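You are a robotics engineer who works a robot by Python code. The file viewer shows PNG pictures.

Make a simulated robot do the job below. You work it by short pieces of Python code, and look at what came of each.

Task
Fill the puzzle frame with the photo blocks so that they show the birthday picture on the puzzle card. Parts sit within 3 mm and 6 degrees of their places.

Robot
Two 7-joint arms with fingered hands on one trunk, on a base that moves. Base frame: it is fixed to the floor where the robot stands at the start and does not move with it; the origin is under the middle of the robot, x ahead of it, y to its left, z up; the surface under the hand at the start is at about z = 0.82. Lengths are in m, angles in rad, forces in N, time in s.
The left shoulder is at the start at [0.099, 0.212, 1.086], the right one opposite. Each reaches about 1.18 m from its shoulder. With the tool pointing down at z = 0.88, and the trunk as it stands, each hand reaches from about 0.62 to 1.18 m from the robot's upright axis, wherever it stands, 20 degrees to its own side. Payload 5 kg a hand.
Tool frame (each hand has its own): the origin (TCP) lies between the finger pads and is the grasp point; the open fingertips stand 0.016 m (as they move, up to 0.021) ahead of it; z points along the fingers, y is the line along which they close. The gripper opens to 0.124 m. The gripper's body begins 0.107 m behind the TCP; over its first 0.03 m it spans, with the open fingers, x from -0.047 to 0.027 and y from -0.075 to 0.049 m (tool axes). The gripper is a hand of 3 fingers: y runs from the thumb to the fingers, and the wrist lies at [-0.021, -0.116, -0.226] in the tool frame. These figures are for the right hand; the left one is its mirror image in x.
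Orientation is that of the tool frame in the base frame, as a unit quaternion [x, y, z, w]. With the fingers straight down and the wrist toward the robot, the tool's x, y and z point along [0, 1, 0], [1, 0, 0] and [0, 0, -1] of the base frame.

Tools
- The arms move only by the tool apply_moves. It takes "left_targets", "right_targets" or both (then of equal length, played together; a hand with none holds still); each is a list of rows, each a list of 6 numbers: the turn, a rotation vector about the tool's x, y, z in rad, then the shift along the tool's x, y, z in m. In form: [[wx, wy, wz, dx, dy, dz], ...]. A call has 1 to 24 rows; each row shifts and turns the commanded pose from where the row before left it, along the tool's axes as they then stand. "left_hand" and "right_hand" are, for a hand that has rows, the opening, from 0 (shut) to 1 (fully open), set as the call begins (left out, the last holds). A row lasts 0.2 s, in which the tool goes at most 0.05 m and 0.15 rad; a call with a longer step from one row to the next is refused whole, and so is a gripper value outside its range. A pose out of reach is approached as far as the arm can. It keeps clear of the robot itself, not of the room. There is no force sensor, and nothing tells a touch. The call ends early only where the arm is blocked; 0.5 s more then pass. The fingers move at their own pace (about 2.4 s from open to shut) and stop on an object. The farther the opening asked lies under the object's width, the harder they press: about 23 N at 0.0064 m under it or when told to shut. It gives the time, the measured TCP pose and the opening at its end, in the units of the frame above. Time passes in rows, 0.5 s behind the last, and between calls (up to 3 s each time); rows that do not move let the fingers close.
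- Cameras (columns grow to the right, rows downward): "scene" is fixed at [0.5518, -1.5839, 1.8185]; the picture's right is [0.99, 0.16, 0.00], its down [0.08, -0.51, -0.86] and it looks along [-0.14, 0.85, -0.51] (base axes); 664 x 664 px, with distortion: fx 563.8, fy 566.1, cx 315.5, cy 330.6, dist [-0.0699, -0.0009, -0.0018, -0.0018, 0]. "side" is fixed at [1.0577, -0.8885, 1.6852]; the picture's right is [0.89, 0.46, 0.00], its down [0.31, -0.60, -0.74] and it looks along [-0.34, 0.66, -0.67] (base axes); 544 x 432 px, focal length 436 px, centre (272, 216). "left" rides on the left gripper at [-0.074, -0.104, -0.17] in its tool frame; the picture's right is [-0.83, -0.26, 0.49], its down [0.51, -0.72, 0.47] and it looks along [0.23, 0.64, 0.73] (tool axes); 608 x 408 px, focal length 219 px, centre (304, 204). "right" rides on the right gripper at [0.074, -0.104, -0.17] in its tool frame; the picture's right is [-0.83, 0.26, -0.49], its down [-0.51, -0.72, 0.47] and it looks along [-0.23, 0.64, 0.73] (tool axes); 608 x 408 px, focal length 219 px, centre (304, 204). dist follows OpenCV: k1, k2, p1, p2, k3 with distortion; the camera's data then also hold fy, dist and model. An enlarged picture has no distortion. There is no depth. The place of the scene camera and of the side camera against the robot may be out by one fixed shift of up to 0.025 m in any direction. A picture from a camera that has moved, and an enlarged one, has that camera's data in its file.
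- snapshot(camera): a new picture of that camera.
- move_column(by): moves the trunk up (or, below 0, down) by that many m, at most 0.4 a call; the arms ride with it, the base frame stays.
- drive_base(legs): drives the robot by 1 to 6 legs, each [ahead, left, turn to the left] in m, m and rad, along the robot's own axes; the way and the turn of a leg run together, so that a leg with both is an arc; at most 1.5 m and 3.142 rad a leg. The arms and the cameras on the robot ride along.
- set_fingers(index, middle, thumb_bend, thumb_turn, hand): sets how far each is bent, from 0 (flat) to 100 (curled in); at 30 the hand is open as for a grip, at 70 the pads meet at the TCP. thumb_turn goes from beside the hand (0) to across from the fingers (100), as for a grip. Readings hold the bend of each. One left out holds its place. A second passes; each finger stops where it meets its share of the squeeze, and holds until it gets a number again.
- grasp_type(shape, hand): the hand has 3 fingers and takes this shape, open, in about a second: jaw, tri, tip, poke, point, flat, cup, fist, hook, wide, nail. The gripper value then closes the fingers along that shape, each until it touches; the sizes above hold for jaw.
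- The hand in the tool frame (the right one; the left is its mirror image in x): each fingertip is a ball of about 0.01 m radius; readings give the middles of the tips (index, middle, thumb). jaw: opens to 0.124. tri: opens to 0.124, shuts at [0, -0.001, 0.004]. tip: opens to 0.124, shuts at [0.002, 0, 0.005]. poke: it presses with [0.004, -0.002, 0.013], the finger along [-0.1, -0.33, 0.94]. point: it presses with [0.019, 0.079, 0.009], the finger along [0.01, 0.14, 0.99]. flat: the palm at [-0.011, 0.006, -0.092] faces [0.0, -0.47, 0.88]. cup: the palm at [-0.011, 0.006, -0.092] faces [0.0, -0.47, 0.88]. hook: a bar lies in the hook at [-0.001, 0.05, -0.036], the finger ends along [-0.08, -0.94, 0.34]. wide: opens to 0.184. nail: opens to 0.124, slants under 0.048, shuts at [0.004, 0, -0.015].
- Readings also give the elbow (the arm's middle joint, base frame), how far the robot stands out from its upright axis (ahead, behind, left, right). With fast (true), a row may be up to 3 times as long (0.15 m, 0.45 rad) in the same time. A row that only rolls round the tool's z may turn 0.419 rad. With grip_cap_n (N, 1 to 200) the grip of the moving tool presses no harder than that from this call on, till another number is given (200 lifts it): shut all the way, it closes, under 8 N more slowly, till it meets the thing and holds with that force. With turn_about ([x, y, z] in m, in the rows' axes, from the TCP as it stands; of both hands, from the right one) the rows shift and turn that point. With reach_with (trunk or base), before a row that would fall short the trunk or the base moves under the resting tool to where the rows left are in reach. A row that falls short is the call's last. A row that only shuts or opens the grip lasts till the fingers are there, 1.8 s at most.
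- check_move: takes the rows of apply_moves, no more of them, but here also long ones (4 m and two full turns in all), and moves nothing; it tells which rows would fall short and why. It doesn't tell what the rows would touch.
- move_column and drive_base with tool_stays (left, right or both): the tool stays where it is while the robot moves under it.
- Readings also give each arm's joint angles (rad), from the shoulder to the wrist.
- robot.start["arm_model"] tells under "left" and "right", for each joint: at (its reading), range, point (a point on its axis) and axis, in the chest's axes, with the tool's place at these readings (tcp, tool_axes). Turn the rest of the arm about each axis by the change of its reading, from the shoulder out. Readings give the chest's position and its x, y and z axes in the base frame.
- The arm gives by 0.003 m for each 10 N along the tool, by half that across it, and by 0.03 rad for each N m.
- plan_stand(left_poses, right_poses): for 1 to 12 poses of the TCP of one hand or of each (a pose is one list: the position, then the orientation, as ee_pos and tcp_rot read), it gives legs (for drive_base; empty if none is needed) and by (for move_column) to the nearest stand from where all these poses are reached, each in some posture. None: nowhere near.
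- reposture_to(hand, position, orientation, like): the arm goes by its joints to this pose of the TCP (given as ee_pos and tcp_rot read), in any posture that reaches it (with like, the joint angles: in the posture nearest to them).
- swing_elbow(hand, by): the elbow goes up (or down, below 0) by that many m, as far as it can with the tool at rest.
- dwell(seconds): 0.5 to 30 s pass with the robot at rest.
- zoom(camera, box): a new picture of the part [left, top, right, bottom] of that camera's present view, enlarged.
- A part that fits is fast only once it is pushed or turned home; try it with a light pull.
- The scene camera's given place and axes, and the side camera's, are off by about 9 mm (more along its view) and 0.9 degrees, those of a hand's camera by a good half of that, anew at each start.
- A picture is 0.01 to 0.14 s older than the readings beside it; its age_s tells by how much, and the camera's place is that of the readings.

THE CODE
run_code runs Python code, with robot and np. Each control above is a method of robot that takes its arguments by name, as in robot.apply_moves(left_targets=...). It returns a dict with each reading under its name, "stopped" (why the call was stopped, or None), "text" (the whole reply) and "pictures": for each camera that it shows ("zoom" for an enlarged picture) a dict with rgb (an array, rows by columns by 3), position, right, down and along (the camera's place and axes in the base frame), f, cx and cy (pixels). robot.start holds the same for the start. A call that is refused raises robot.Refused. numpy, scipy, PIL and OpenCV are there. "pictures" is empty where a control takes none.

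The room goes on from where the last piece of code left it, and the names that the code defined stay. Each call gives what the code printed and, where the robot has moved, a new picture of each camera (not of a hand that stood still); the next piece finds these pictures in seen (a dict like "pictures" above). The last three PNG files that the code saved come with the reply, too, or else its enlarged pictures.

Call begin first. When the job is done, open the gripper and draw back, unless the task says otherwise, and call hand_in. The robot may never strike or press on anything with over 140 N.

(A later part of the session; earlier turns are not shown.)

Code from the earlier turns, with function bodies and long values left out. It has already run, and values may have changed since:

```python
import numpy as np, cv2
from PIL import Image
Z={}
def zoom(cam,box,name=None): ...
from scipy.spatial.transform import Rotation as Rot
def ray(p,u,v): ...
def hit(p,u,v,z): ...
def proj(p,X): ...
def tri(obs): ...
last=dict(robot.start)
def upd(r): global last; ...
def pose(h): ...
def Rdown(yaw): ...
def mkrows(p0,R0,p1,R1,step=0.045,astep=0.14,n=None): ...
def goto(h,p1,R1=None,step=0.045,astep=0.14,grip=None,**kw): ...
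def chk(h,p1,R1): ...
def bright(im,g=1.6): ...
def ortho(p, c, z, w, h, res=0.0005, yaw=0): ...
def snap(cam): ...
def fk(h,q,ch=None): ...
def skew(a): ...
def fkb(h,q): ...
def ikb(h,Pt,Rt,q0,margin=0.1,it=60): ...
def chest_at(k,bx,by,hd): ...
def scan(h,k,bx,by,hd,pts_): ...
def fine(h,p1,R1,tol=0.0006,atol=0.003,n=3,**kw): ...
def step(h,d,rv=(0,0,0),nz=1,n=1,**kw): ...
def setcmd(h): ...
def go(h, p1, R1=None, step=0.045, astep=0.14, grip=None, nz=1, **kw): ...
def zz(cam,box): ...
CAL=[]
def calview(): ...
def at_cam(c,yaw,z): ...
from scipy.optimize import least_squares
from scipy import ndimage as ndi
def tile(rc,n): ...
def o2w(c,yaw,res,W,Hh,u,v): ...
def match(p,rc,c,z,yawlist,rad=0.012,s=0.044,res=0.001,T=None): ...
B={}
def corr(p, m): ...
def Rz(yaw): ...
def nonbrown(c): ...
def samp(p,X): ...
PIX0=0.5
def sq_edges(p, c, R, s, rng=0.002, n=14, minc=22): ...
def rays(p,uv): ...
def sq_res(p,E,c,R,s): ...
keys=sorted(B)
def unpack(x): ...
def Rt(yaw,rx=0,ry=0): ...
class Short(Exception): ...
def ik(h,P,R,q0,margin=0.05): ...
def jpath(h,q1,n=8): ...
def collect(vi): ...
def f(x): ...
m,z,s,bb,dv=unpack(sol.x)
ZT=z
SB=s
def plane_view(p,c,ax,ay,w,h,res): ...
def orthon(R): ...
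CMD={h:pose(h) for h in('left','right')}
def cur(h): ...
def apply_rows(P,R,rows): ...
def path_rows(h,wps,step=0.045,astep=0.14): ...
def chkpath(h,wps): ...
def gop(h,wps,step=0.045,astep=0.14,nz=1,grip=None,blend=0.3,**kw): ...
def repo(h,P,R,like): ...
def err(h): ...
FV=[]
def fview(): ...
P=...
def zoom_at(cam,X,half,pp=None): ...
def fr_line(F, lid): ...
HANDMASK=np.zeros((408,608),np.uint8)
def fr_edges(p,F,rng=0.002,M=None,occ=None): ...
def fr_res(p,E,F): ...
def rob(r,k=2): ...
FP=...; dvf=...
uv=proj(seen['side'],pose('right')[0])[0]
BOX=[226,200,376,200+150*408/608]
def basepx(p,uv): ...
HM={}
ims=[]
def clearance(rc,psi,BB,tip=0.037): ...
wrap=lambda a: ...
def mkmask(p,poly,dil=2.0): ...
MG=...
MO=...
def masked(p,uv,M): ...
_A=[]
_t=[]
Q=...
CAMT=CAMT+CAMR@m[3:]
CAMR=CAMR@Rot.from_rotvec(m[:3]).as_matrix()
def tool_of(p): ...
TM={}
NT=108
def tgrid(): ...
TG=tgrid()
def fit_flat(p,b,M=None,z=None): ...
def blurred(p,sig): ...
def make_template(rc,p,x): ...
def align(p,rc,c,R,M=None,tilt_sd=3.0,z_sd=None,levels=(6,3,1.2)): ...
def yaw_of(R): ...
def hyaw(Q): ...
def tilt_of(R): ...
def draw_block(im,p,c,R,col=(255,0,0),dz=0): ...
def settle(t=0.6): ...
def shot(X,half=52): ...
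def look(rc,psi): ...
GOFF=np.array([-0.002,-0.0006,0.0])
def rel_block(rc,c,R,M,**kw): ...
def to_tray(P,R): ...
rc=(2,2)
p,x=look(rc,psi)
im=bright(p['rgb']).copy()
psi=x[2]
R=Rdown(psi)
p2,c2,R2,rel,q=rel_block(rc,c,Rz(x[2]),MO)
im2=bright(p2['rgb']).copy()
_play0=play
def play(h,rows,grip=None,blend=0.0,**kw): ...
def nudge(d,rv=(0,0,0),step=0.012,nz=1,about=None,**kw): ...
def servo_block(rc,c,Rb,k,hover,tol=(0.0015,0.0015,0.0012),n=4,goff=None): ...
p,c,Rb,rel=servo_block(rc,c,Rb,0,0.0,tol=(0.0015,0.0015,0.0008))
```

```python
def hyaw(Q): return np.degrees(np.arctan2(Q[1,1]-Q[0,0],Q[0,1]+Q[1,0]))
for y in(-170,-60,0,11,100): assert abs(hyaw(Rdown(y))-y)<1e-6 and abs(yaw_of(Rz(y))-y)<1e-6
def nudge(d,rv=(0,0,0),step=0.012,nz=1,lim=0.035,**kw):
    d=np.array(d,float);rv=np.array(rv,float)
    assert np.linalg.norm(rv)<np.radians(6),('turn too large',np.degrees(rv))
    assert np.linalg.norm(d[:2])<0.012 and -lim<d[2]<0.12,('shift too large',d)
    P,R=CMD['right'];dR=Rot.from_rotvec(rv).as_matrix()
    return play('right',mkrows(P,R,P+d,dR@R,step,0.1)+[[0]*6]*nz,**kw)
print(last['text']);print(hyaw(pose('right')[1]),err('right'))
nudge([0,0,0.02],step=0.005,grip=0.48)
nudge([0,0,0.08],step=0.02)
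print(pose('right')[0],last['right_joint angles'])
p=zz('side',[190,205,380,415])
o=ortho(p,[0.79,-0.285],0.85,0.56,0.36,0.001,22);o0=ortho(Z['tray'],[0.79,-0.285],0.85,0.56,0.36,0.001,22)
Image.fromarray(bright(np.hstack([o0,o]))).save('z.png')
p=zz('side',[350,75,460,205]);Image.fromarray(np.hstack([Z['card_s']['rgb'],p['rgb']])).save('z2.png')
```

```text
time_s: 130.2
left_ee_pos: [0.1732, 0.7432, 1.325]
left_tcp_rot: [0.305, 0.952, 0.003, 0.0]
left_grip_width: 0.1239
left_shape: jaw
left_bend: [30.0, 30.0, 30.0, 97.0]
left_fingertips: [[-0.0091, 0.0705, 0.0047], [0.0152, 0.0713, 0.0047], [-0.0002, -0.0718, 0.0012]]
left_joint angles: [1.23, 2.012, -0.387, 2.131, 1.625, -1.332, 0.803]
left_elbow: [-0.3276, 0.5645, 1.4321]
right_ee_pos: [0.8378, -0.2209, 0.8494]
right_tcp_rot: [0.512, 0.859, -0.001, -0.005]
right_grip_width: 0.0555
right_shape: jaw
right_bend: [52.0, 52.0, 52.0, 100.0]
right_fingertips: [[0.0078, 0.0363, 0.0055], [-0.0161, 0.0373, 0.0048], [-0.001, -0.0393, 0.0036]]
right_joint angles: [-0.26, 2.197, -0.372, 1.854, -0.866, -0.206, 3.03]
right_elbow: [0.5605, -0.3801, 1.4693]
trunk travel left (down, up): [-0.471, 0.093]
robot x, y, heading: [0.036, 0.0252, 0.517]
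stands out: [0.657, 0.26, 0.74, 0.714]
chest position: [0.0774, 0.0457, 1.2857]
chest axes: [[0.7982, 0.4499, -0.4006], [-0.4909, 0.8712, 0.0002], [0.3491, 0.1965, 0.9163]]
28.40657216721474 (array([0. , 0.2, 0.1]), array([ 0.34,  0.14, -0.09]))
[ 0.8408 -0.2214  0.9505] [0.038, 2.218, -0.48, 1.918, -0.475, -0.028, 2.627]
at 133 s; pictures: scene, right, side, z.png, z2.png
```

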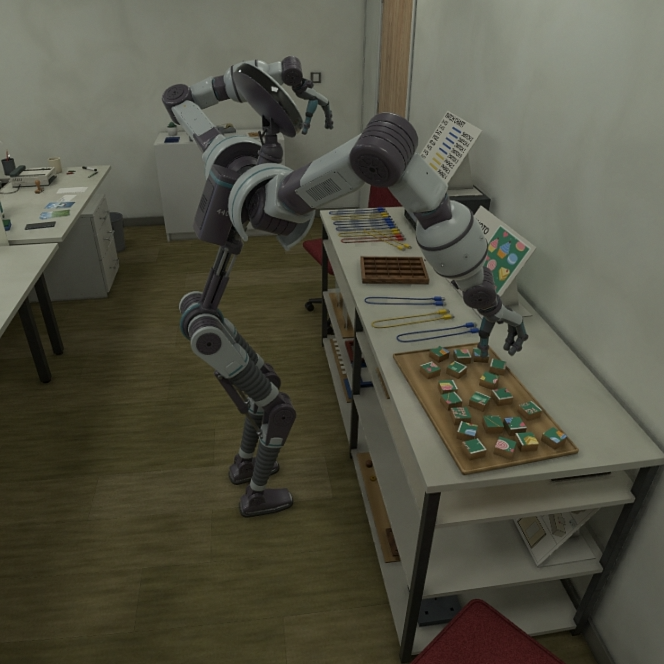

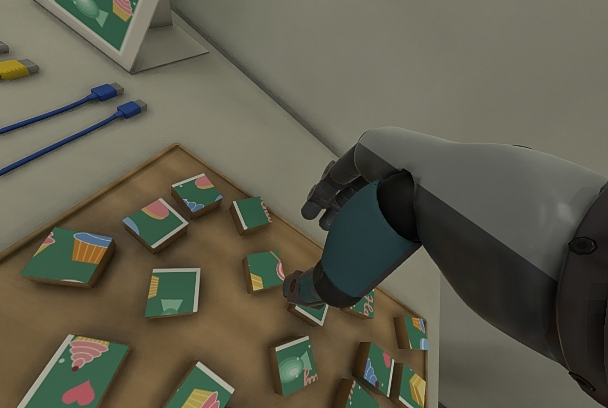

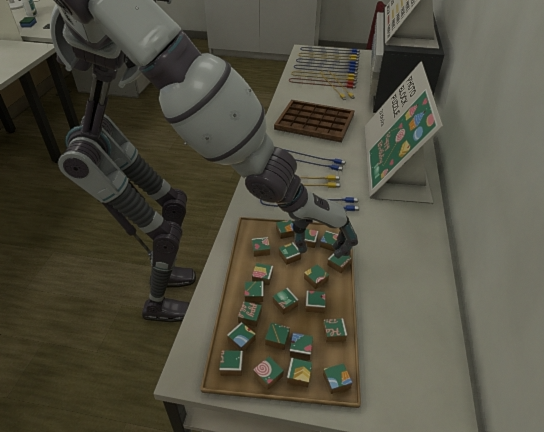

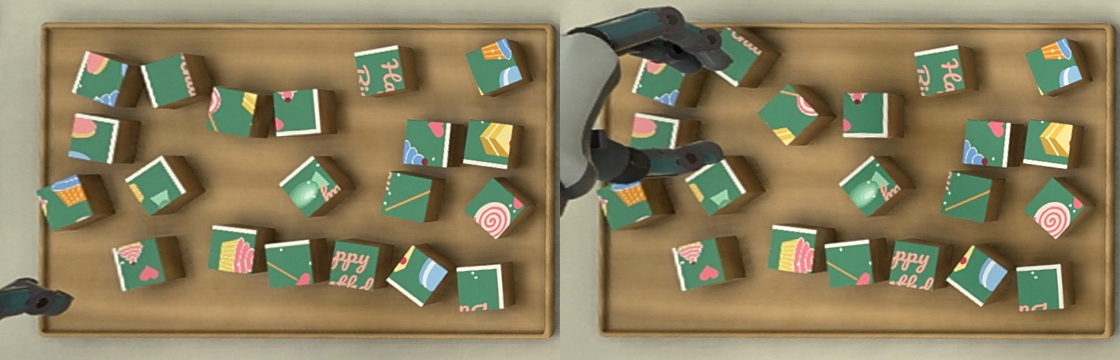

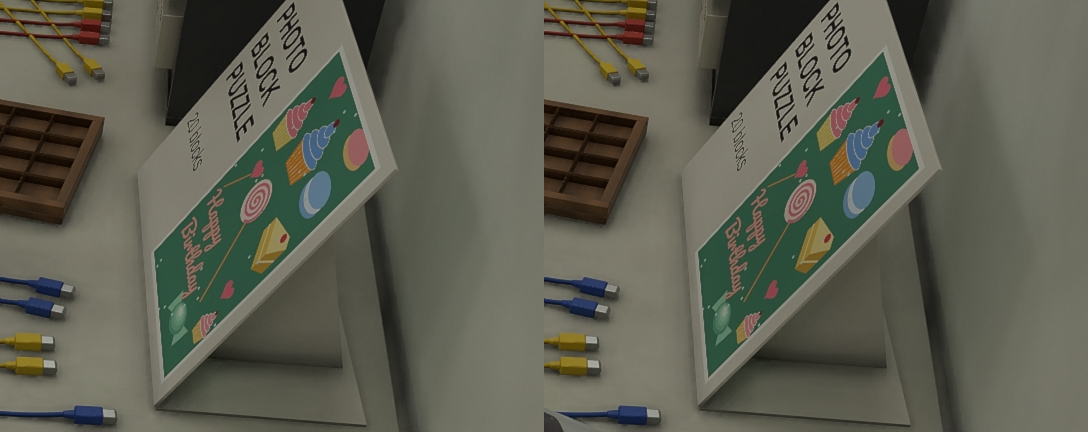

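```python
P=[0.78,-0.27,1.05];R=Rdown(10)
q,e=ik('right',P,R,[1.35,1.9,-1.2,2.0,1.0,-0.8,1.0]);print(q,e);jpath('right',q)
```

```text
[ 1.3491  1.9324 -1.1173  2.1358  1.211  -0.8305  0.8064] 3.626256792487236e-16
0.0 tcp [ 0.8396 -0.2223  0.9486] z [-0.0081  0.0031 -1.    ] wrist [ 0.7499 -0.2969  1.1746] elbow [ 0.5011 -0.4073  1.5242]
0.14 tcp [ 0.8688 -0.2398  1.0001] z [ 0.1608  0.0498 -0.9858] wrist [ 0.7365 -0.3163  1.2034] elbow [ 0.4612 -0.4441  1.5261]
0.29 tcp [ 0.8857 -0.2664  1.0405] z [ 0.2858  0.0448 -0.9573] wrist [ 0.7218 -0.3306  1.2241] elbow [ 0.424  -0.4783  1.5171]
0.43 tcp [ 0.8882 -0.2946  1.0651] z [ 0.3449  0.0085 -0.9386] wrist [ 0.7075 -0.339   1.2385] elbow [ 0.3916 -0.5088  1.4986]
0.57 tcp [ 0.8768 -0.315   1.0728] z [ 0.3327 -0.0298 -0.9426] wrist [ 0.6949 -0.341   1.2486] elbow [ 0.3654 -0.5346  1.4728]
0.71 tcp [ 0.8535 -0.3195  1.0676] z [ 0.2582 -0.0459 -0.965 ] wrist [ 0.6845 -0.3367  1.2567] elbow [ 0.3464 -0.5552  1.4417]
0.86 tcp [ 0.8207 -0.304   1.0569] z [ 0.1398 -0.0322 -0.9897] wrist [ 0.6763 -0.3265  1.265 ] elbow [ 0.3351 -0.5703  1.4079]
1.0 tcp [ 0.78 -0.27  1.05] z [ 0. -0. -1.] wrist [ 0.6697 -0.3112  1.2754] elbow [ 0.3315 -0.58    1.3738]
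at 133 s; pictures: none, as the robot has not moved
```

```python
repo('right',P,R,q);print(last['right_joint angles'],err('right'))
gop('right',[([0.86,-0.29,1.0],Rdown(10))]);settle()
def refind(rc,c,rad=0.03,M=None):
    p=shot(np.array([c[0],c[1],ZT]),60)
    mt=match(p,rc,c,ZT,range(-180,180,3),rad=rad,s=0.044)
    x,ne,md=fit_flat(p,[*mt[1],mt[2]],M);print(rc,round(mt[0],2),x,ne,round(md,3));return x,mt[0]
for rc in[(2,2),(4,1),(0,0)]:
    x,v=refind(rc,B[rc][:2],M=MO)
    if v>0.8: B[rc]=x[:3].copy()
def table():
    for rc in sorted(B):
        print(rc,B[rc],[(int(wrap(B[rc][2]+90*k)),round(clearance(rc,B[rc][2]+90*k,B)*1000)) for k in range(4)])
print(last['right_joint angles'],[l for l in last['text'].split('\n') if 'allow' in l])
Image.fromarray(np.zeros((8,8,3),np.uint8)).save('z.png')
```

```text
[1.299, 1.941, -1.089, 2.136, 1.206, -0.806, 0.82] (array([ 1.4,  0. , -0.5]), array([-0.06, -0.25,  0.14]))
(2, 2) 0.93 [   0.8382   -0.2181 -114.7219    0.8528] [23, 23, 22, 16] 0.023
(4, 1) 0.85 [  0.8704  -0.1443 -13.6316   0.853 ] [19, 21, 24, 24] 0.036
(0, 0) 0.93 [   0.8662   -0.2897 -158.1892    0.8535] [24, 24, 24, 24] 0.021
[1.246, 1.792, -1.091, 1.908, 1.21, -0.754, 0.712] []
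at 140 s; pictures: scene, right, side, z.png
```

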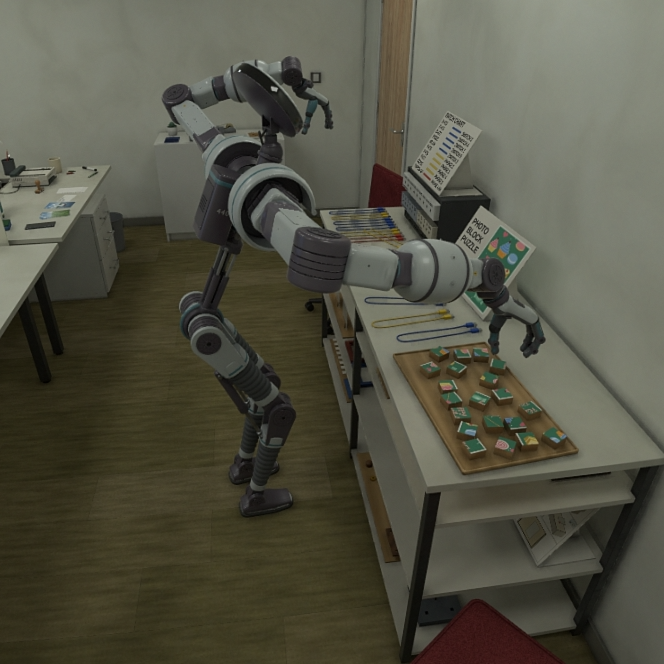

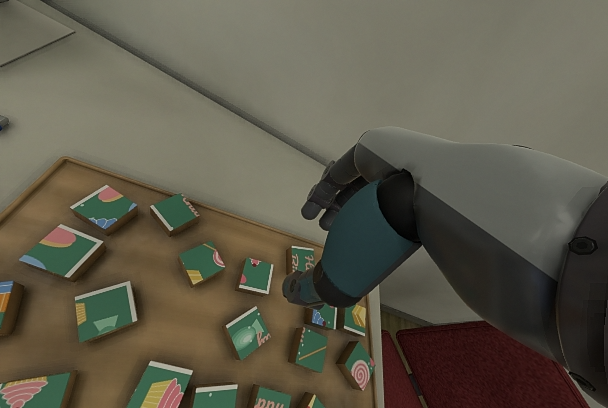

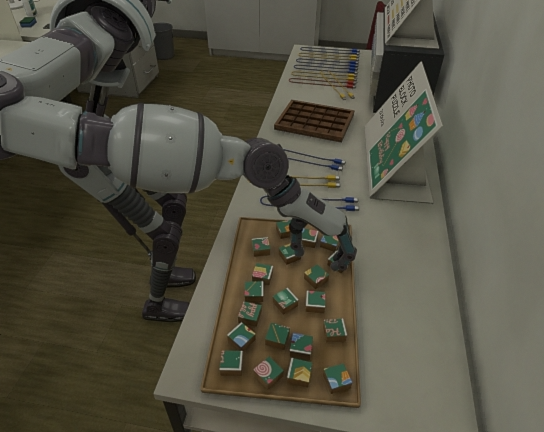

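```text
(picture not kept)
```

```python
pa=corr(FV[0][1],m+dvf[0]);pb=corr(FV[-2][1],m+dvf[-2])
Image.fromarray(bright(np.hstack([pa['rgb'],pb['rgb']]),2)).save('z.png')
import random
def plan(B,placed,trials=400,minc=0.007):
    best=None;cache={}
    for t in range(trials):
        rem=dict(B);pl=set(placed);seq=[];cost=0
        while rem:
            opts=[]
            for rc in rem:
                for k in(0,1):
                    psi=wrap(rem[rc][2]+90*k)
                    if not -82<=psi<=150: continue
                    near=tuple(o for o in rem if o!=rc and np.linalg.norm(rem[o][:2]-rem[rc][:2])<0.105)
                    key=(rc,k,near)
                    if key not in cache: cache[key]=clearance(rc,psi,{o:rem[o] for o in near+(rc,)})
                    cl=cache[key]
                    if cl<minc: continue
                    nb=[(rc[0]+d,rc[1]) for d in(-1,1)] if k==0 else[(rc[0],rc[1]+d) for d in(-1,1)]
                    hi=any(n in pl for n in nb)
                    c=hi*1.0+(psi>110)*0.5+(psi<-65)*0.2+(cl<0.012)*0.3
                    opts.append((c+random.random()*0.9,c,rc,k,psi,cl,hi))
            if not opts: cost+=10*len(rem);break
            o=min(opts);cost+=o[1];seq.append(o[2:]);pl.add(o[2]);del rem[o[2]]
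        if best is None or cost<best[0]: best=(cost,seq)
    return best
cost,SEQ=plan(B,set(),600)
print(cost)
for s_ in SEQ: print(s_[0],'k',s_[1],'psi',round(s_[2]),'clear',round(s_[3]*1000),'high' if s_[4] else '')
```

```text
46.5
(1, 2) k 0 psi -46 clear 31 
(3, 0) k 1 psi 32 clear 15 
(4, 1) k 0 psi -14 clear 15 
(0, 3) k 1 psi 102 clear 14 
(1, 0) k 1 psi 15 clear 26 
(1, 1) k 0 psi 44 clear 26 
(4, 3) k 0 psi 146 clear 17 
(3, 3) k 1 psi -54 clear 1000 
(3, 2) k 0 psi -79 clear 11 
(0, 1) k 1 psi 17 clear 19 
(0, 2) k 0 psi 93 clear 1000 high
(3, 1) k 0 psi 13 clear 23 high
(2, 3) k 0 psi -76 clear 22 high
(2, 1) k 1 psi -20 clear 20 
(2, 0) k 0 psi -61 clear 27 high
(4, 2) k 1 psi -28 clear 8 high
at 140 s; pictures: z.png
```

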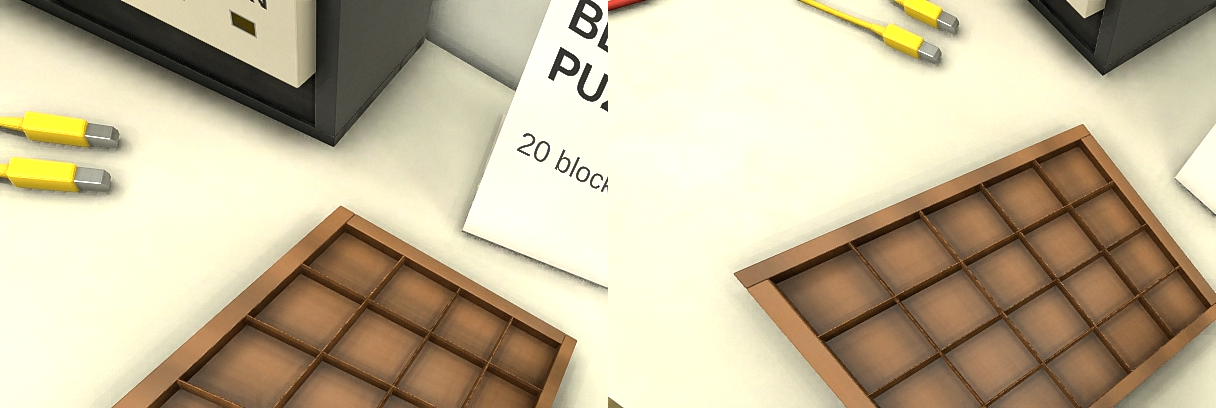

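```python
def pocket(rc,F=None):
    F=F or FP;return np.array([F['x'],F['y'],0])+Rz(F['yaw'])@np.array([(2-rc[0])*F['pitch'],(1.5-rc[1])*F['pitch'],0])
print('rack',hit(pa,333,146,0.8235),hit(pa,150,66,0.8235),'card',hit(pa,463,231,0.8235),hit(pa,606,286,0.8235),tri([(pa,463,231),(pb,1177-608,180)]))
print([pocket((0,c))[:2] for c in range(4)])
rc=(1,2);k=0;psi=wrap(B[rc][2]+90*k)
gop('right',[([0.92,-0.40,0.95],Rdown(psi))])
p,x=look(rc,psi)
im=bright(p['rgb']).copy();draw_block(im,p,np.array([x[0],x[1],x[3]]),Rz(x[2]))
c=np.array([x[0],x[1],ZT]);psi=wrap(x[2]+90*k);R=Rdown(psi)
gop('right',[(c-R@(GOFF+[0,0,0.025]),R)]);settle()
p,c,Rb,rel=servo_block(rc,c,Rz(x[2]),k,0.022)
im2=bright(p['rgb']).copy();draw_block(im2,p,c,Rb)
Image.fromarray(np.hstack([im,im2])).save('z.png');print(last['right_joint angles'])
```

```text
rack [0.6949 0.6784 0.8235] [0.6529 0.7978 0.8235] card [0.7047 0.5522 0.8235] [0.7593 0.4126 0.8235] (array([0.7125, 0.5546, 0.8134]), [array([0.1, 0.5]), array([ 0.1, -0.4])])
[array([0.6079, 0.5828]), array([0.6142, 0.5359]), array([0.6205, 0.4889]), array([0.6269, 0.442 ])]
look (1, 2) ncc 0.9 [  0.9809  -0.4434 -46.0302   0.8522] [9, 21, 24, 24] 0.02 moved [ 3.  -0.7] -0.3
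  rel err [-1.3  3.3  5.6] dyaw 0.2 tilt [0.01 0.04] {'rms': 3.2, 'vis': 0.82, 'ne': 69}
  rel err [-0.3 -1.4  0.5] dyaw 0.24 tilt [0.07 0.04] {'rms': 2.9, 'vis': 0.78, 'ne': 64}
[1.166, 1.468, -1.061, 1.379, 0.873, -1.112, 1.477]
at 146 s; pictures: scene, right, side, z.png
```

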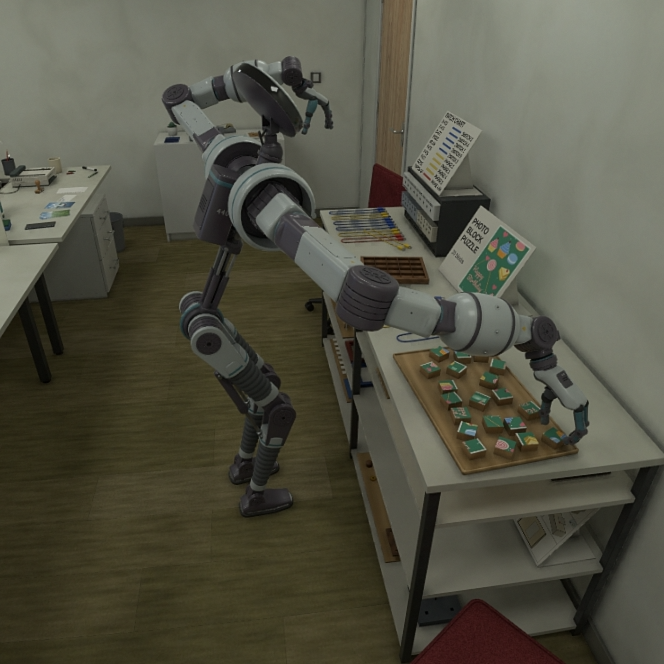

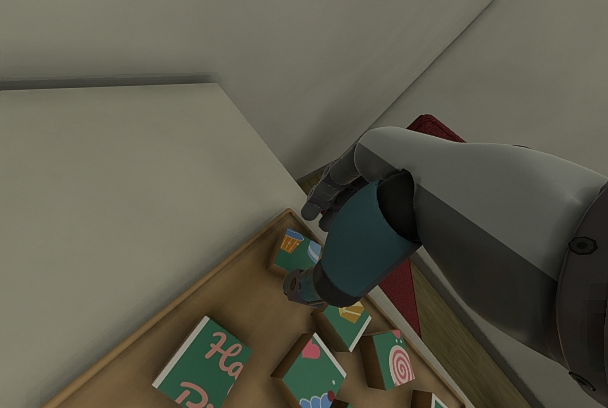

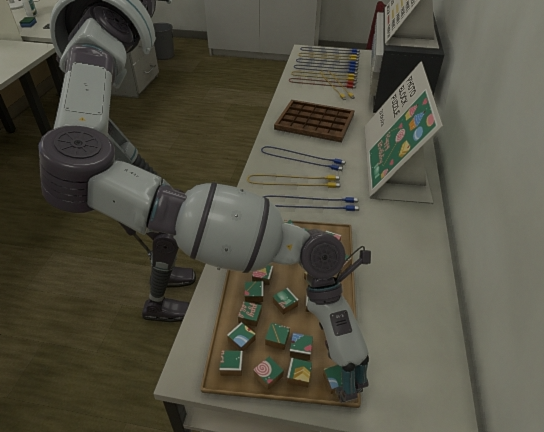

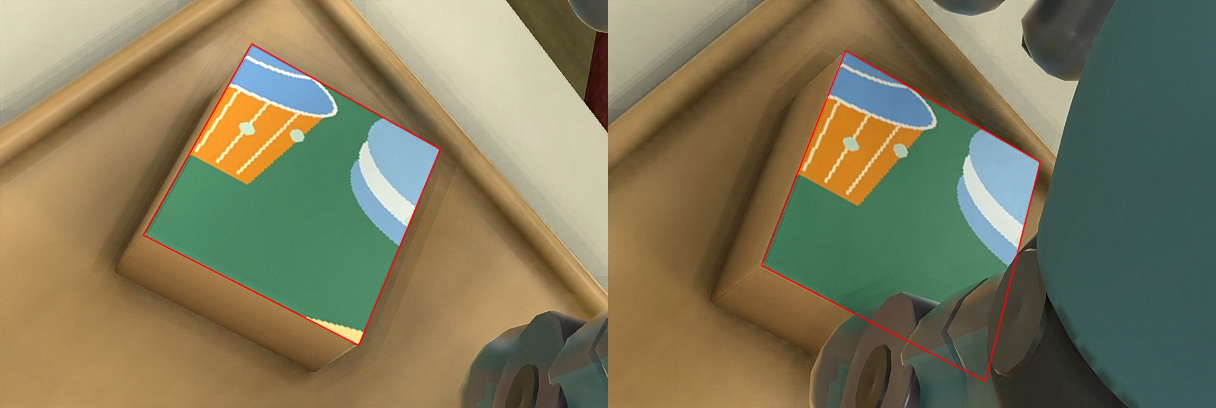

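```python
def side_shot(P,cam='side',h=45):
    uv=proj(robot.start['pictures'][cam],P)[0];return zz(cam,[uv[0]-h,uv[1]-h*0.95,uv[0]+h,uv[1]+h*0.65])
nudge(tool_of(p)[1]@(rel-GOFF),step=0.008);settle(0.5)
p,c,Rb,rel=servo_block(rc,c,Rb,k,0.0,tol=(0.0015,0.0015,0.0008))
im=bright(p['rgb']).copy();draw_block(im,p,c,Rb)
play('right',[[0]*6]*2,grip=0.0,grip_cap_n=10);settle(0.5)
print(last['right_grip_width'],last['right_fingertips'],last['right_bend'])
p,c1,Rb1,rel,q=rel_block(rc,c,Rb,MG);print('closed',(c1-c)*1000,yaw_of(Rb1),tilt_of(Rb1),rel*1000,q)
im2=bright(p['rgb']).copy();draw_block(im2,p,c1,Rb1)
Rrel=tool_of(p)[1].T@Rb1
nudge([0,0,0.03],step=0.008);settle(0.5)
P,Q=pose('right');p,c1,Rb1,rel,q=rel_block(rc,P+Q@rel,Q@Rrel,MG);print('lifted',c1,yaw_of(Rb1),tilt_of(Rb1),rel*1000,q,last['right_grip_width'])
im3=bright(p['rgb']).copy();draw_block(im3,p,c1,Rb1)
ps=side_shot(P,'scene',40)
Image.fromarray(np.vstack([np.hstack([im,im2]),np.hstack([im3,cv2.resize(bright(ps['rgb'])[110:555],(608,408))])])).save('z.png')
```

```text
rel err [-0.  -0.8 -0.5] dyaw 0.24 tilt [ 0.05 -0.02] {'rms': 3.7, 'vis': 0.66, 'ne': 40}
0.0374 [[0.0081, 0.0278, 0.0053], [-0.0153, 0.029, 0.0054], [-0.0004, -0.032, 0.0047]] [58.0, 58.0, 57.0, 100.0]
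closed [ 0.1182 -0.1101 -0.0857] -46.66607204017322 [ 0.07 -0.04] [-1.9211 -1.2437 -0.1522] {'rms': 4.3, 'vis': 0.56, 'ne': 31}
lifted [ 0.9803 -0.444   0.8817] -46.434033911992046 [ 0.26 -0.18] [-1.9252 -1.2299 -0.1068] {'rms': 4.3, 'vis': 0.56, 'ne': 30} 0.0374
at 152 s; pictures: scene, right, side, z.png
```

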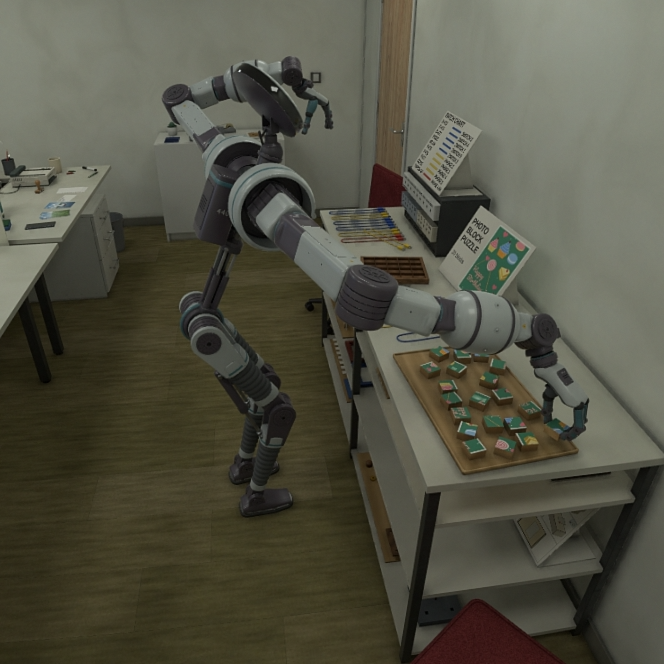

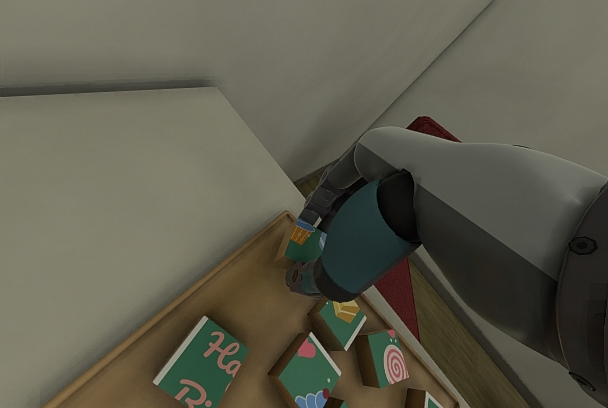

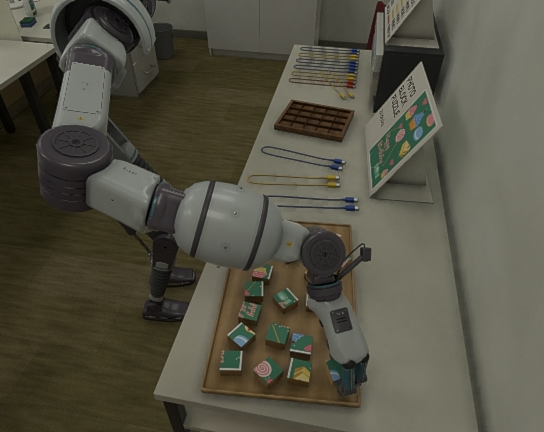

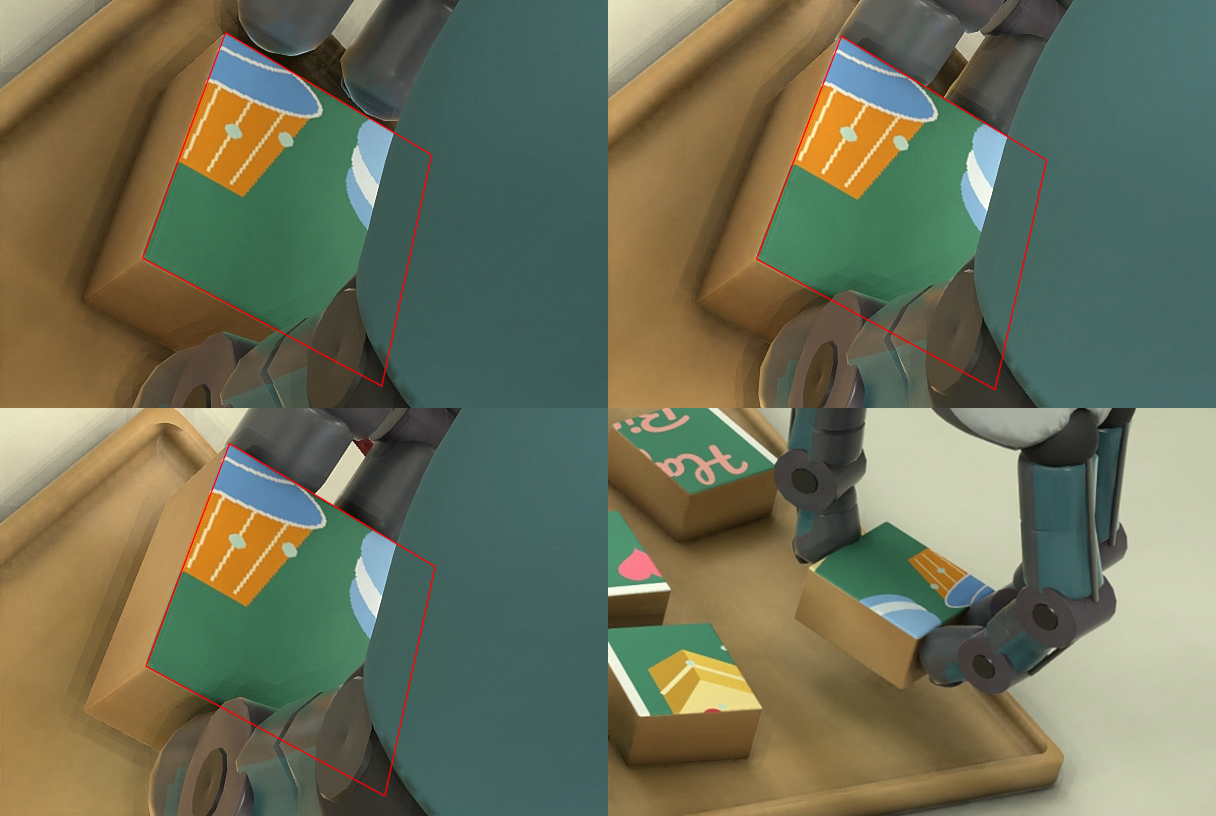

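```python
HB=0.023;ZF=0.8335
PL={}   # placed blocks: rc -> (centre of top, R)
def box_hit(o,X,c,R,mg=0.002):
    lo=np.array([-SB/2-mg,-SB/2-mg,-HB-mg]);hi=np.array([SB/2+mg,SB/2+mg,mg])
    a=(o-c)@R;d=(X-o)@R;d=np.where(np.abs(d)<1e-9,1e-9,d)
    t1=(lo-a)/d;t2=(hi-a)/d;tn=np.minimum(t1,t2).max(1);tf=np.maximum(t1,t2).min(1)
    return (tn<tf)&(tn<1.0)
def frame_fix(ps,held=None,M=None,dv0=None):
    boxes=list(PL.values())+([held] if held is not None else[])
    def occ(p,X):
        o=np.zeros(len(X),bool)
        for c,R in boxes: o|=box_hit(p['position'],X,c,R,0.0012 if held is None or c is not held[0] else 0.004)
        return o
    dv=np.zeros(6) if dv0 is None else dv0
    for rng in(0.003,0.0012):
        EE=[(p,fr_edges(corr(p,dv),FP,rng,M,occ)) for p in ps];EE=[e for e in EE if len(e[1])]
        ff=lambda d:np.concatenate([rob(np.concatenate([fr_res(corr(p,d),E,FP) for p,E in EE])/0.0002,1.5)*0.5,d/[.002,.002,.002,.002,.002,.002]])
        so=least_squares(ff,dv,x_scale=1e-3);dv=so.x
    E=np.concatenate([e[1] for e in EE]);r=np.concatenate([fr_res(corr(p,dv),E_,FP) for p,E_ in EE])
    info=dict(n=[int(((E[:,0]<2)&(E[:,1]==a)).sum()) for a in(0,1)]+[int(((E[:,0]==2)&(E[:,1]==a)).sum()) for a in(0,1)],med=round(float(np.median(np.abs(r)))*1000,2))
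    cov=np.linalg.inv(so.jac.T@so.jac)
    return dv,info,cov,EE
def wide_shots():
    return [corr(zz('right',b),m) for b in([20,204,324,408],[60,90,364,294],[250,240,500,408])]
HELD={}
def measure_place(rc):
    P,Q=pose('right');rel,Rrel=HELD['rel'],HELD['Rrel']
    p=shot(P+Q@rel);P,Q=tool_of(p)
    c,Rb,q=align(p,rc,P+Q@rel,Q@Rrel,MG,levels=(3,1.2))
    rel2=Q.T@(c-P);q['slip']=round(float(np.linalg.norm(rel2-rel))*1000,2)
    HELD['rel'],HELD['Rrel']=rel2,Q.T@Rb
    dv,info,cov,EE=frame_fix(wide_shots()+[p],(c,Rb),MG)
    p2=corr(p,dv);P2,Q2=tool_of(p2);c=P2+Q2@rel2;Rb=Q2@HELD['Rrel']
    bot=c-Rb[:,2]*HB;e=pocket(rc)-(c-Rb[:,2]*HB*0.8);e[2]=0
    Jx=np.stack([(lambda t:t[0]+t[1]@rel2)(tool_of(corr(p,dv+1e-4*u)))-c for u in np.eye(6)],1)/1e-4;sd=np.sqrt(np.diag(Jx@cov@Jx.T))
    dy=wrap(FP['yaw']-yaw_of(Rb))
    print('  to go',np.round(e@Rz(FP['yaw'])*1000,2)[:2],'dyaw %.2f'%dy,'tilt',tilt_of(Rb),'bottom %.1f'%((bot[2]-FP['zr'])*1000),'fix',np.round((P2-P)*1000,1),'sd',np.round(sd*1000,2),info,q)
    assert q['rms']<12 and info['med']<0.3
    return dict(p=p2,c=c,R=Rb,e=e,dy=dy,bot=bot[2],P=P2,Q=Q2,EE=EE,dv=dv)
def to_frame(rc,k,hover=0.03):
    rel,Rrel=HELD['rel'],HELD['Rrel']
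    Q=Rz(FP['yaw'])@Rrel.T
    assert abs(wrap(hyaw(Q)-FP['yaw']-90*k))<6 and Q[2,2]<-0.995
    c=pocket(rc)+[0,0,FP['zr']+HB+hover];P=c-Q@rel
    p0,R0=CMD['right'];y0=hyaw(R0);y1=hyaw(Q);ym=np.clip(y0,0,80)
    wps=[([p0[0],p0[1],0.94],R0)]
    if p0[1]<-0.15: wps.append(([0.75,-0.15,0.95],Rdown(np.clip(y0,-20,80))))
    wps+=[([0.70,0.0,0.95],Rdown(ym)),([0.63,0.22,0.95],Rdown((ym+y1)/2)),([min(P[0],0.58),P[1]-0.02,0.94],Q),(P,Q)]
    gop('right',wps,step=0.04);settle()
def draw_frame(im,p,col=(0,255,255)):
    R=Rz(FP['yaw']);c=np.array([FP['x'],FP['y'],FP['zr']]);s=FP['pitch']
    for a,b in[((i*s,-2*s),(i*s,2*s)) for i in np.arange(-2.5,2.6)]+[((-2.5*s,j*s),(2.5*s,j*s)) for j in range(-2,3)]:
        X=c+np.array([[*a,0],[*b,0]])@R.T
        cv2.polylines(im,[np.round((proj(p,X)-PIX0)*16).astype(np.int32)],False,col,1,cv2.LINE_AA,4)
HELD.update(rel=rel,Rrel=tool_of(p)[1].T@Rb1,rc=rc,k=k);del B[rc]
to_frame(rc,k);print(last['right_joint angles'])
M_=measure_place(rc)
im=bright(M_['p']['rgb']).copy();draw_block(im,M_['p'],M_['c'],M_['R']);draw_block(im,M_['p'],M_['c'],M_['R'],(255,255,0),HB);draw_frame(im,M_['p'])
p,E=M_['EE'][0];im2=bright(p['rgb'],2).copy()
for e in E: cv2.circle(im2,(int(e[3]),int(e[4])),1,(0,0,255),-1)
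Image.fromarray(np.hstack([im,im2])).save('z.png')
```

```text
[1.529, 0.209, -1.395, 1.733, 0.494, -1.829, 1.698]
  to go [-0.55  2.89] dyaw -0.08 tilt [-0.55 -0.62] bottom 31.7 fix [-0.7 -0.2 -0.1] sd [0.09 0.09 0.11] {'n': [20, 61, 75, 73], 'med': 0.1} {'rms': 4.8, 'vis': 0.56, 'ne': 31, 'slip': 0.29}
at 160 s; pictures: scene, right, side, z.png
```

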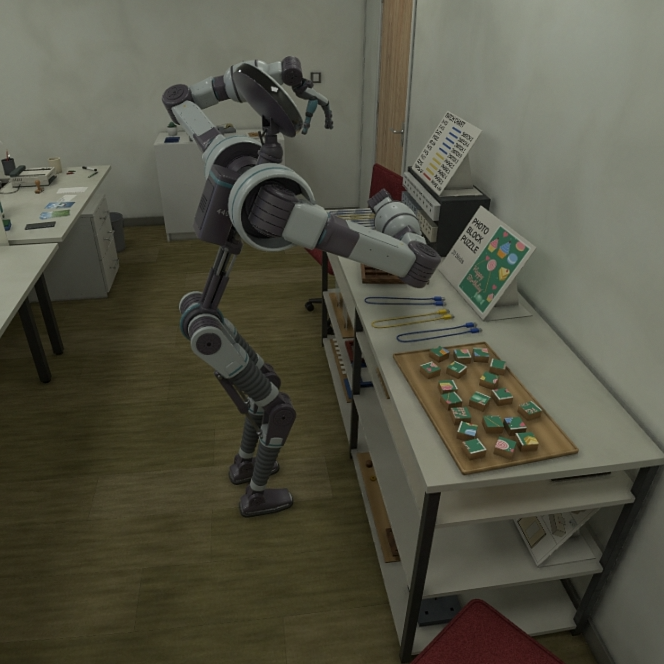

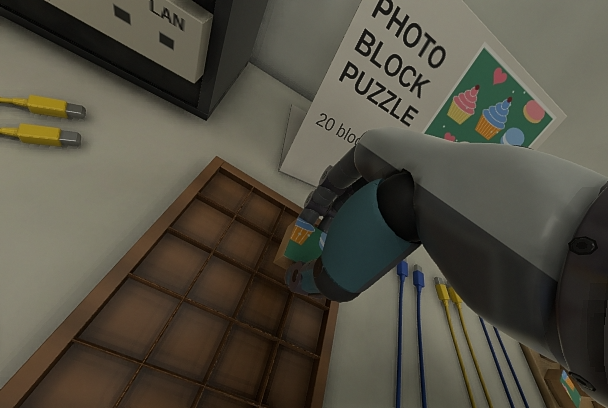

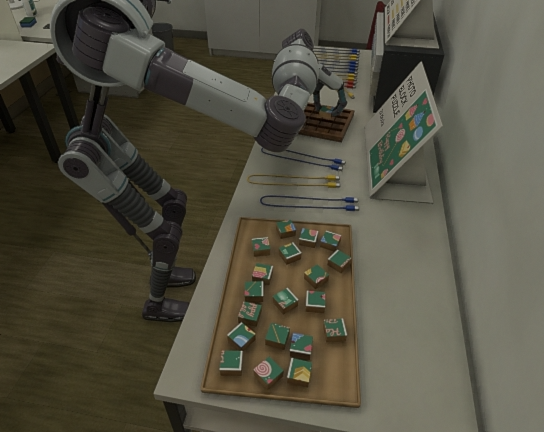

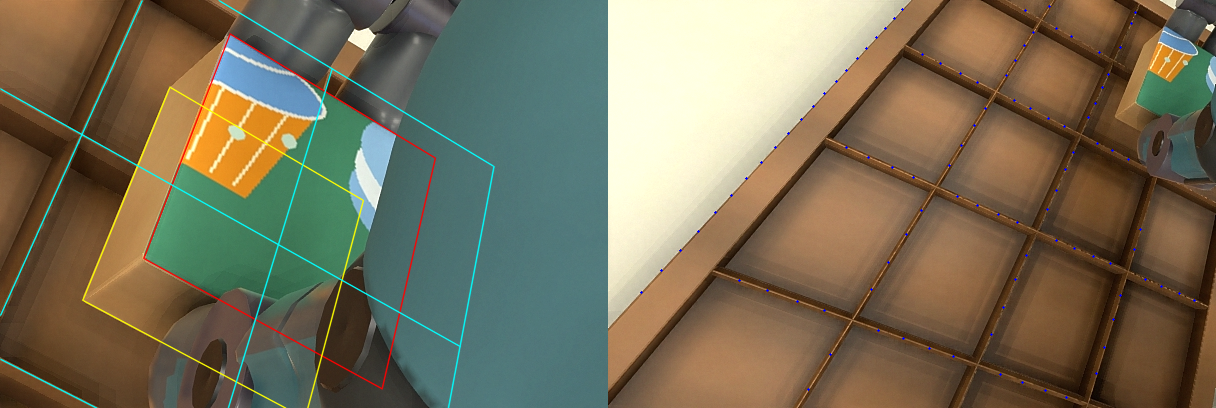

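```python
print(last['right_elbow'])
upd(robot.swing_elbow(hand='right',by=0.15));print(last['right_elbow'],last['right_joint angles']);settle()
def servo_place(rc,zb,tol=0.0007,ztol=0.001,n=6,M_=None):
    for i in range(n):
        if M_ is None: M_=measure_place(rc)
        dz=FP['zr']+zb-M_['bot'];tl=np.cross(M_['R'][:,2],[0,0,1.])
        if np.abs(M_['e']@Rz(FP['yaw'])).max()<tol and abs(dz)<ztol and abs(M_['dy'])<0.7: return M_,True
        if i==n-1: break
        g=1.0 if np.linalg.norm(M_['e'])>0.002 else 0.8
        rv=np.array([tl[0],tl[1],np.radians(M_['dy'])])*(0.8 if max(np.abs(tl).max(),abs(np.radians(M_['dy'])))>0.006 else 0)
        nudge(M_['e']*g+[0,0,dz],rv,step=0.008);settle(0.5);M_=None
    return M_,False
M_,ok=servo_place(rc,0.004,ztol=0.0015);print(ok)
if ok:
    M_,ok=servo_place(rc,-0.0055,tol=0.001,n=3,M_=M_);print(ok)
im=bright(M_['p']['rgb']).copy();draw_block(im,M_['p'],M_['c'],M_['R']);draw_frame(im,M_['p'])
ps=side_shot(M_['c'],'side',45)
Image.fromarray(np.hstack([im,cv2.resize(bright(ps['rgb'],2),(514,408))])).save('z.png')
```

```text
[0.6019, 0.0263, 1.0759]
[0.6382, 0.0486, 1.2197] [1.878, 0.201, -1.785, 1.733, 0.826, -1.606, 1.99]
  to go [-0.36  1.81] dyaw -0.07 tilt [-0.55 -0.63] bottom 31.6 fix [ 0.4 -0.7  0.4] sd [0.09 0.09 0.1 ] {'n': [20, 61, 75, 72], 'med': 0.06} {'rms': 5.0, 'vis': 0.56, 'ne': 31, 'slip': 0.15}
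  to go [0.45 0.53] dyaw 0.87 tilt [0.08 0.07] bottom 3.8 fix [-0.5 -0.9 -0.1] sd [0.08 0.07 0.09] {'n': [18, 59, 64, 53], 'med': 0.05} {'rms': 5.0, 'vis': 0.57, 'ne': 31, 'slip': 0.44}
  to go [-0.41 -0.51] dyaw 0.18 tilt [0.62 0.1 ] bottom 5.0 fix [-0.8 -0.7  1.4] sd [0.08 0.07 0.09] {'n': [17, 59, 66, 53], 'med': 0.07} {'rms': 5.0, 'vis': 0.56, 'ne': 31, 'slip': 0.3}
True
  to go [-0.73 -0.39] dyaw -0.14 tilt [0.2 0.1] bottom -4.9 fix [-0.8 -0.5  0.1] sd [0.08 0.07 0.09] {'n': [17, 57, 63, 46], 'med': 0.05} {'rms': 4.7, 'vis': 0.56, 'ne': 30, 'slip': 0.11}
True
at 166 s; pictures: scene, right, side, z.png
```

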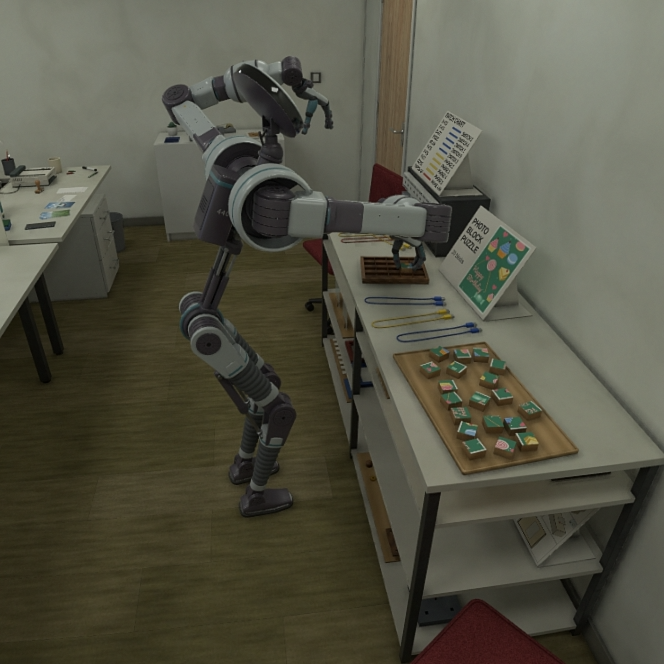

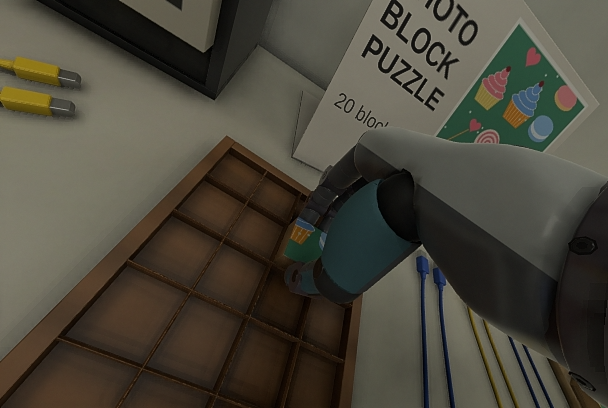

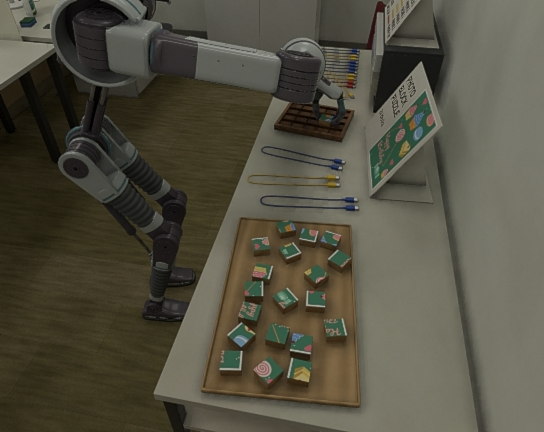

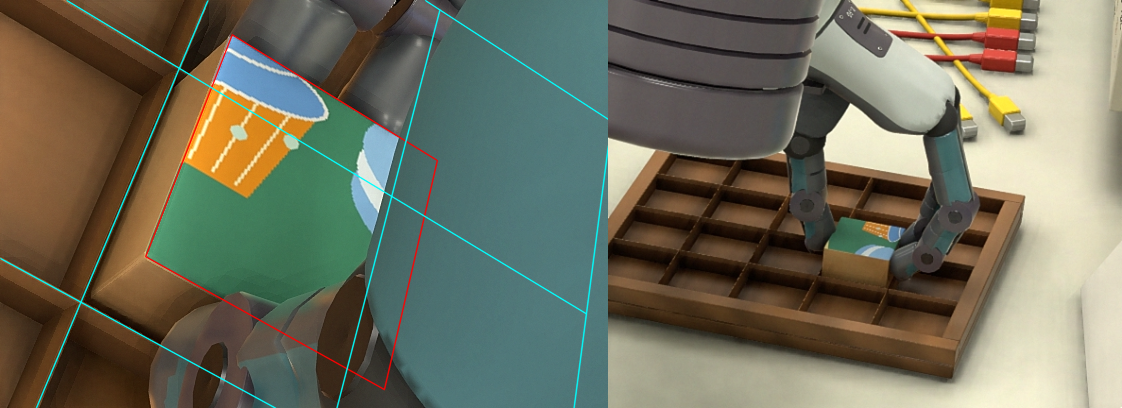

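```python
print(HELD['rel']*1000)
def check_seat(rc,verbose=True):
    c=pocket(rc)+[0,0,ZF+HB];Rb=Rz(FP['yaw']);PL[rc]=(c,Rb)
    p=shot(c);dv,info,cov,EE=frame_fix(wide_shots()+[p],None,MO);p=corr(p,dv)
    c2,R2,q=align(p,rc,c,Rb,MO,tilt_sd=10,levels=(10,6,3,1.2))
    e=(c2-c)@Rb
    print('  SEAT',rc,'off',np.round(e*1000,2),'dyaw %.2f'%wrap(yaw_of(R2)-FP['yaw']),'tilt',tilt_of(R2),info,q)
    PL[rc]=(c2,R2)
    im=bright(p['rgb']).copy();draw_block(im,p,c2,R2)
    good=np.abs(e[:2]).max()<0.002 and abs(e[2])<0.0015 and np.abs(tilt_of(R2)).max()<1.5 and q['rms']<12
    return good,im
def release(rc):
    play('right',[[0]*6]*3,grip=0.45);settle(0.5)
    nudge([0,0,0.03],step=0.01)
    P,Q=CMD['right'];c=pocket(rc)+[0,0,ZF+HB]
    gop('right',[(c-Q@np.array([0.025,0,0.06]),Q)]);settle()
    HELD.clear()
    return check_seat(rc)
good,im=release(rc);print(good)
Image.fromarray(im).save('z.png')
```

```text
[-1.3436 -1.3768 -0.6894]
  SEAT (1, 2) off [ 0.37  0.22 -0.29] dyaw 0.15 tilt [-0.13 -0.02] {'n': [28, 70, 98, 77], 'med': 0.09} {'rms': 3.4, 'vis': 0.96, 'ne': 96}
True
at 172 s; pictures: scene, right, side, z.png
```

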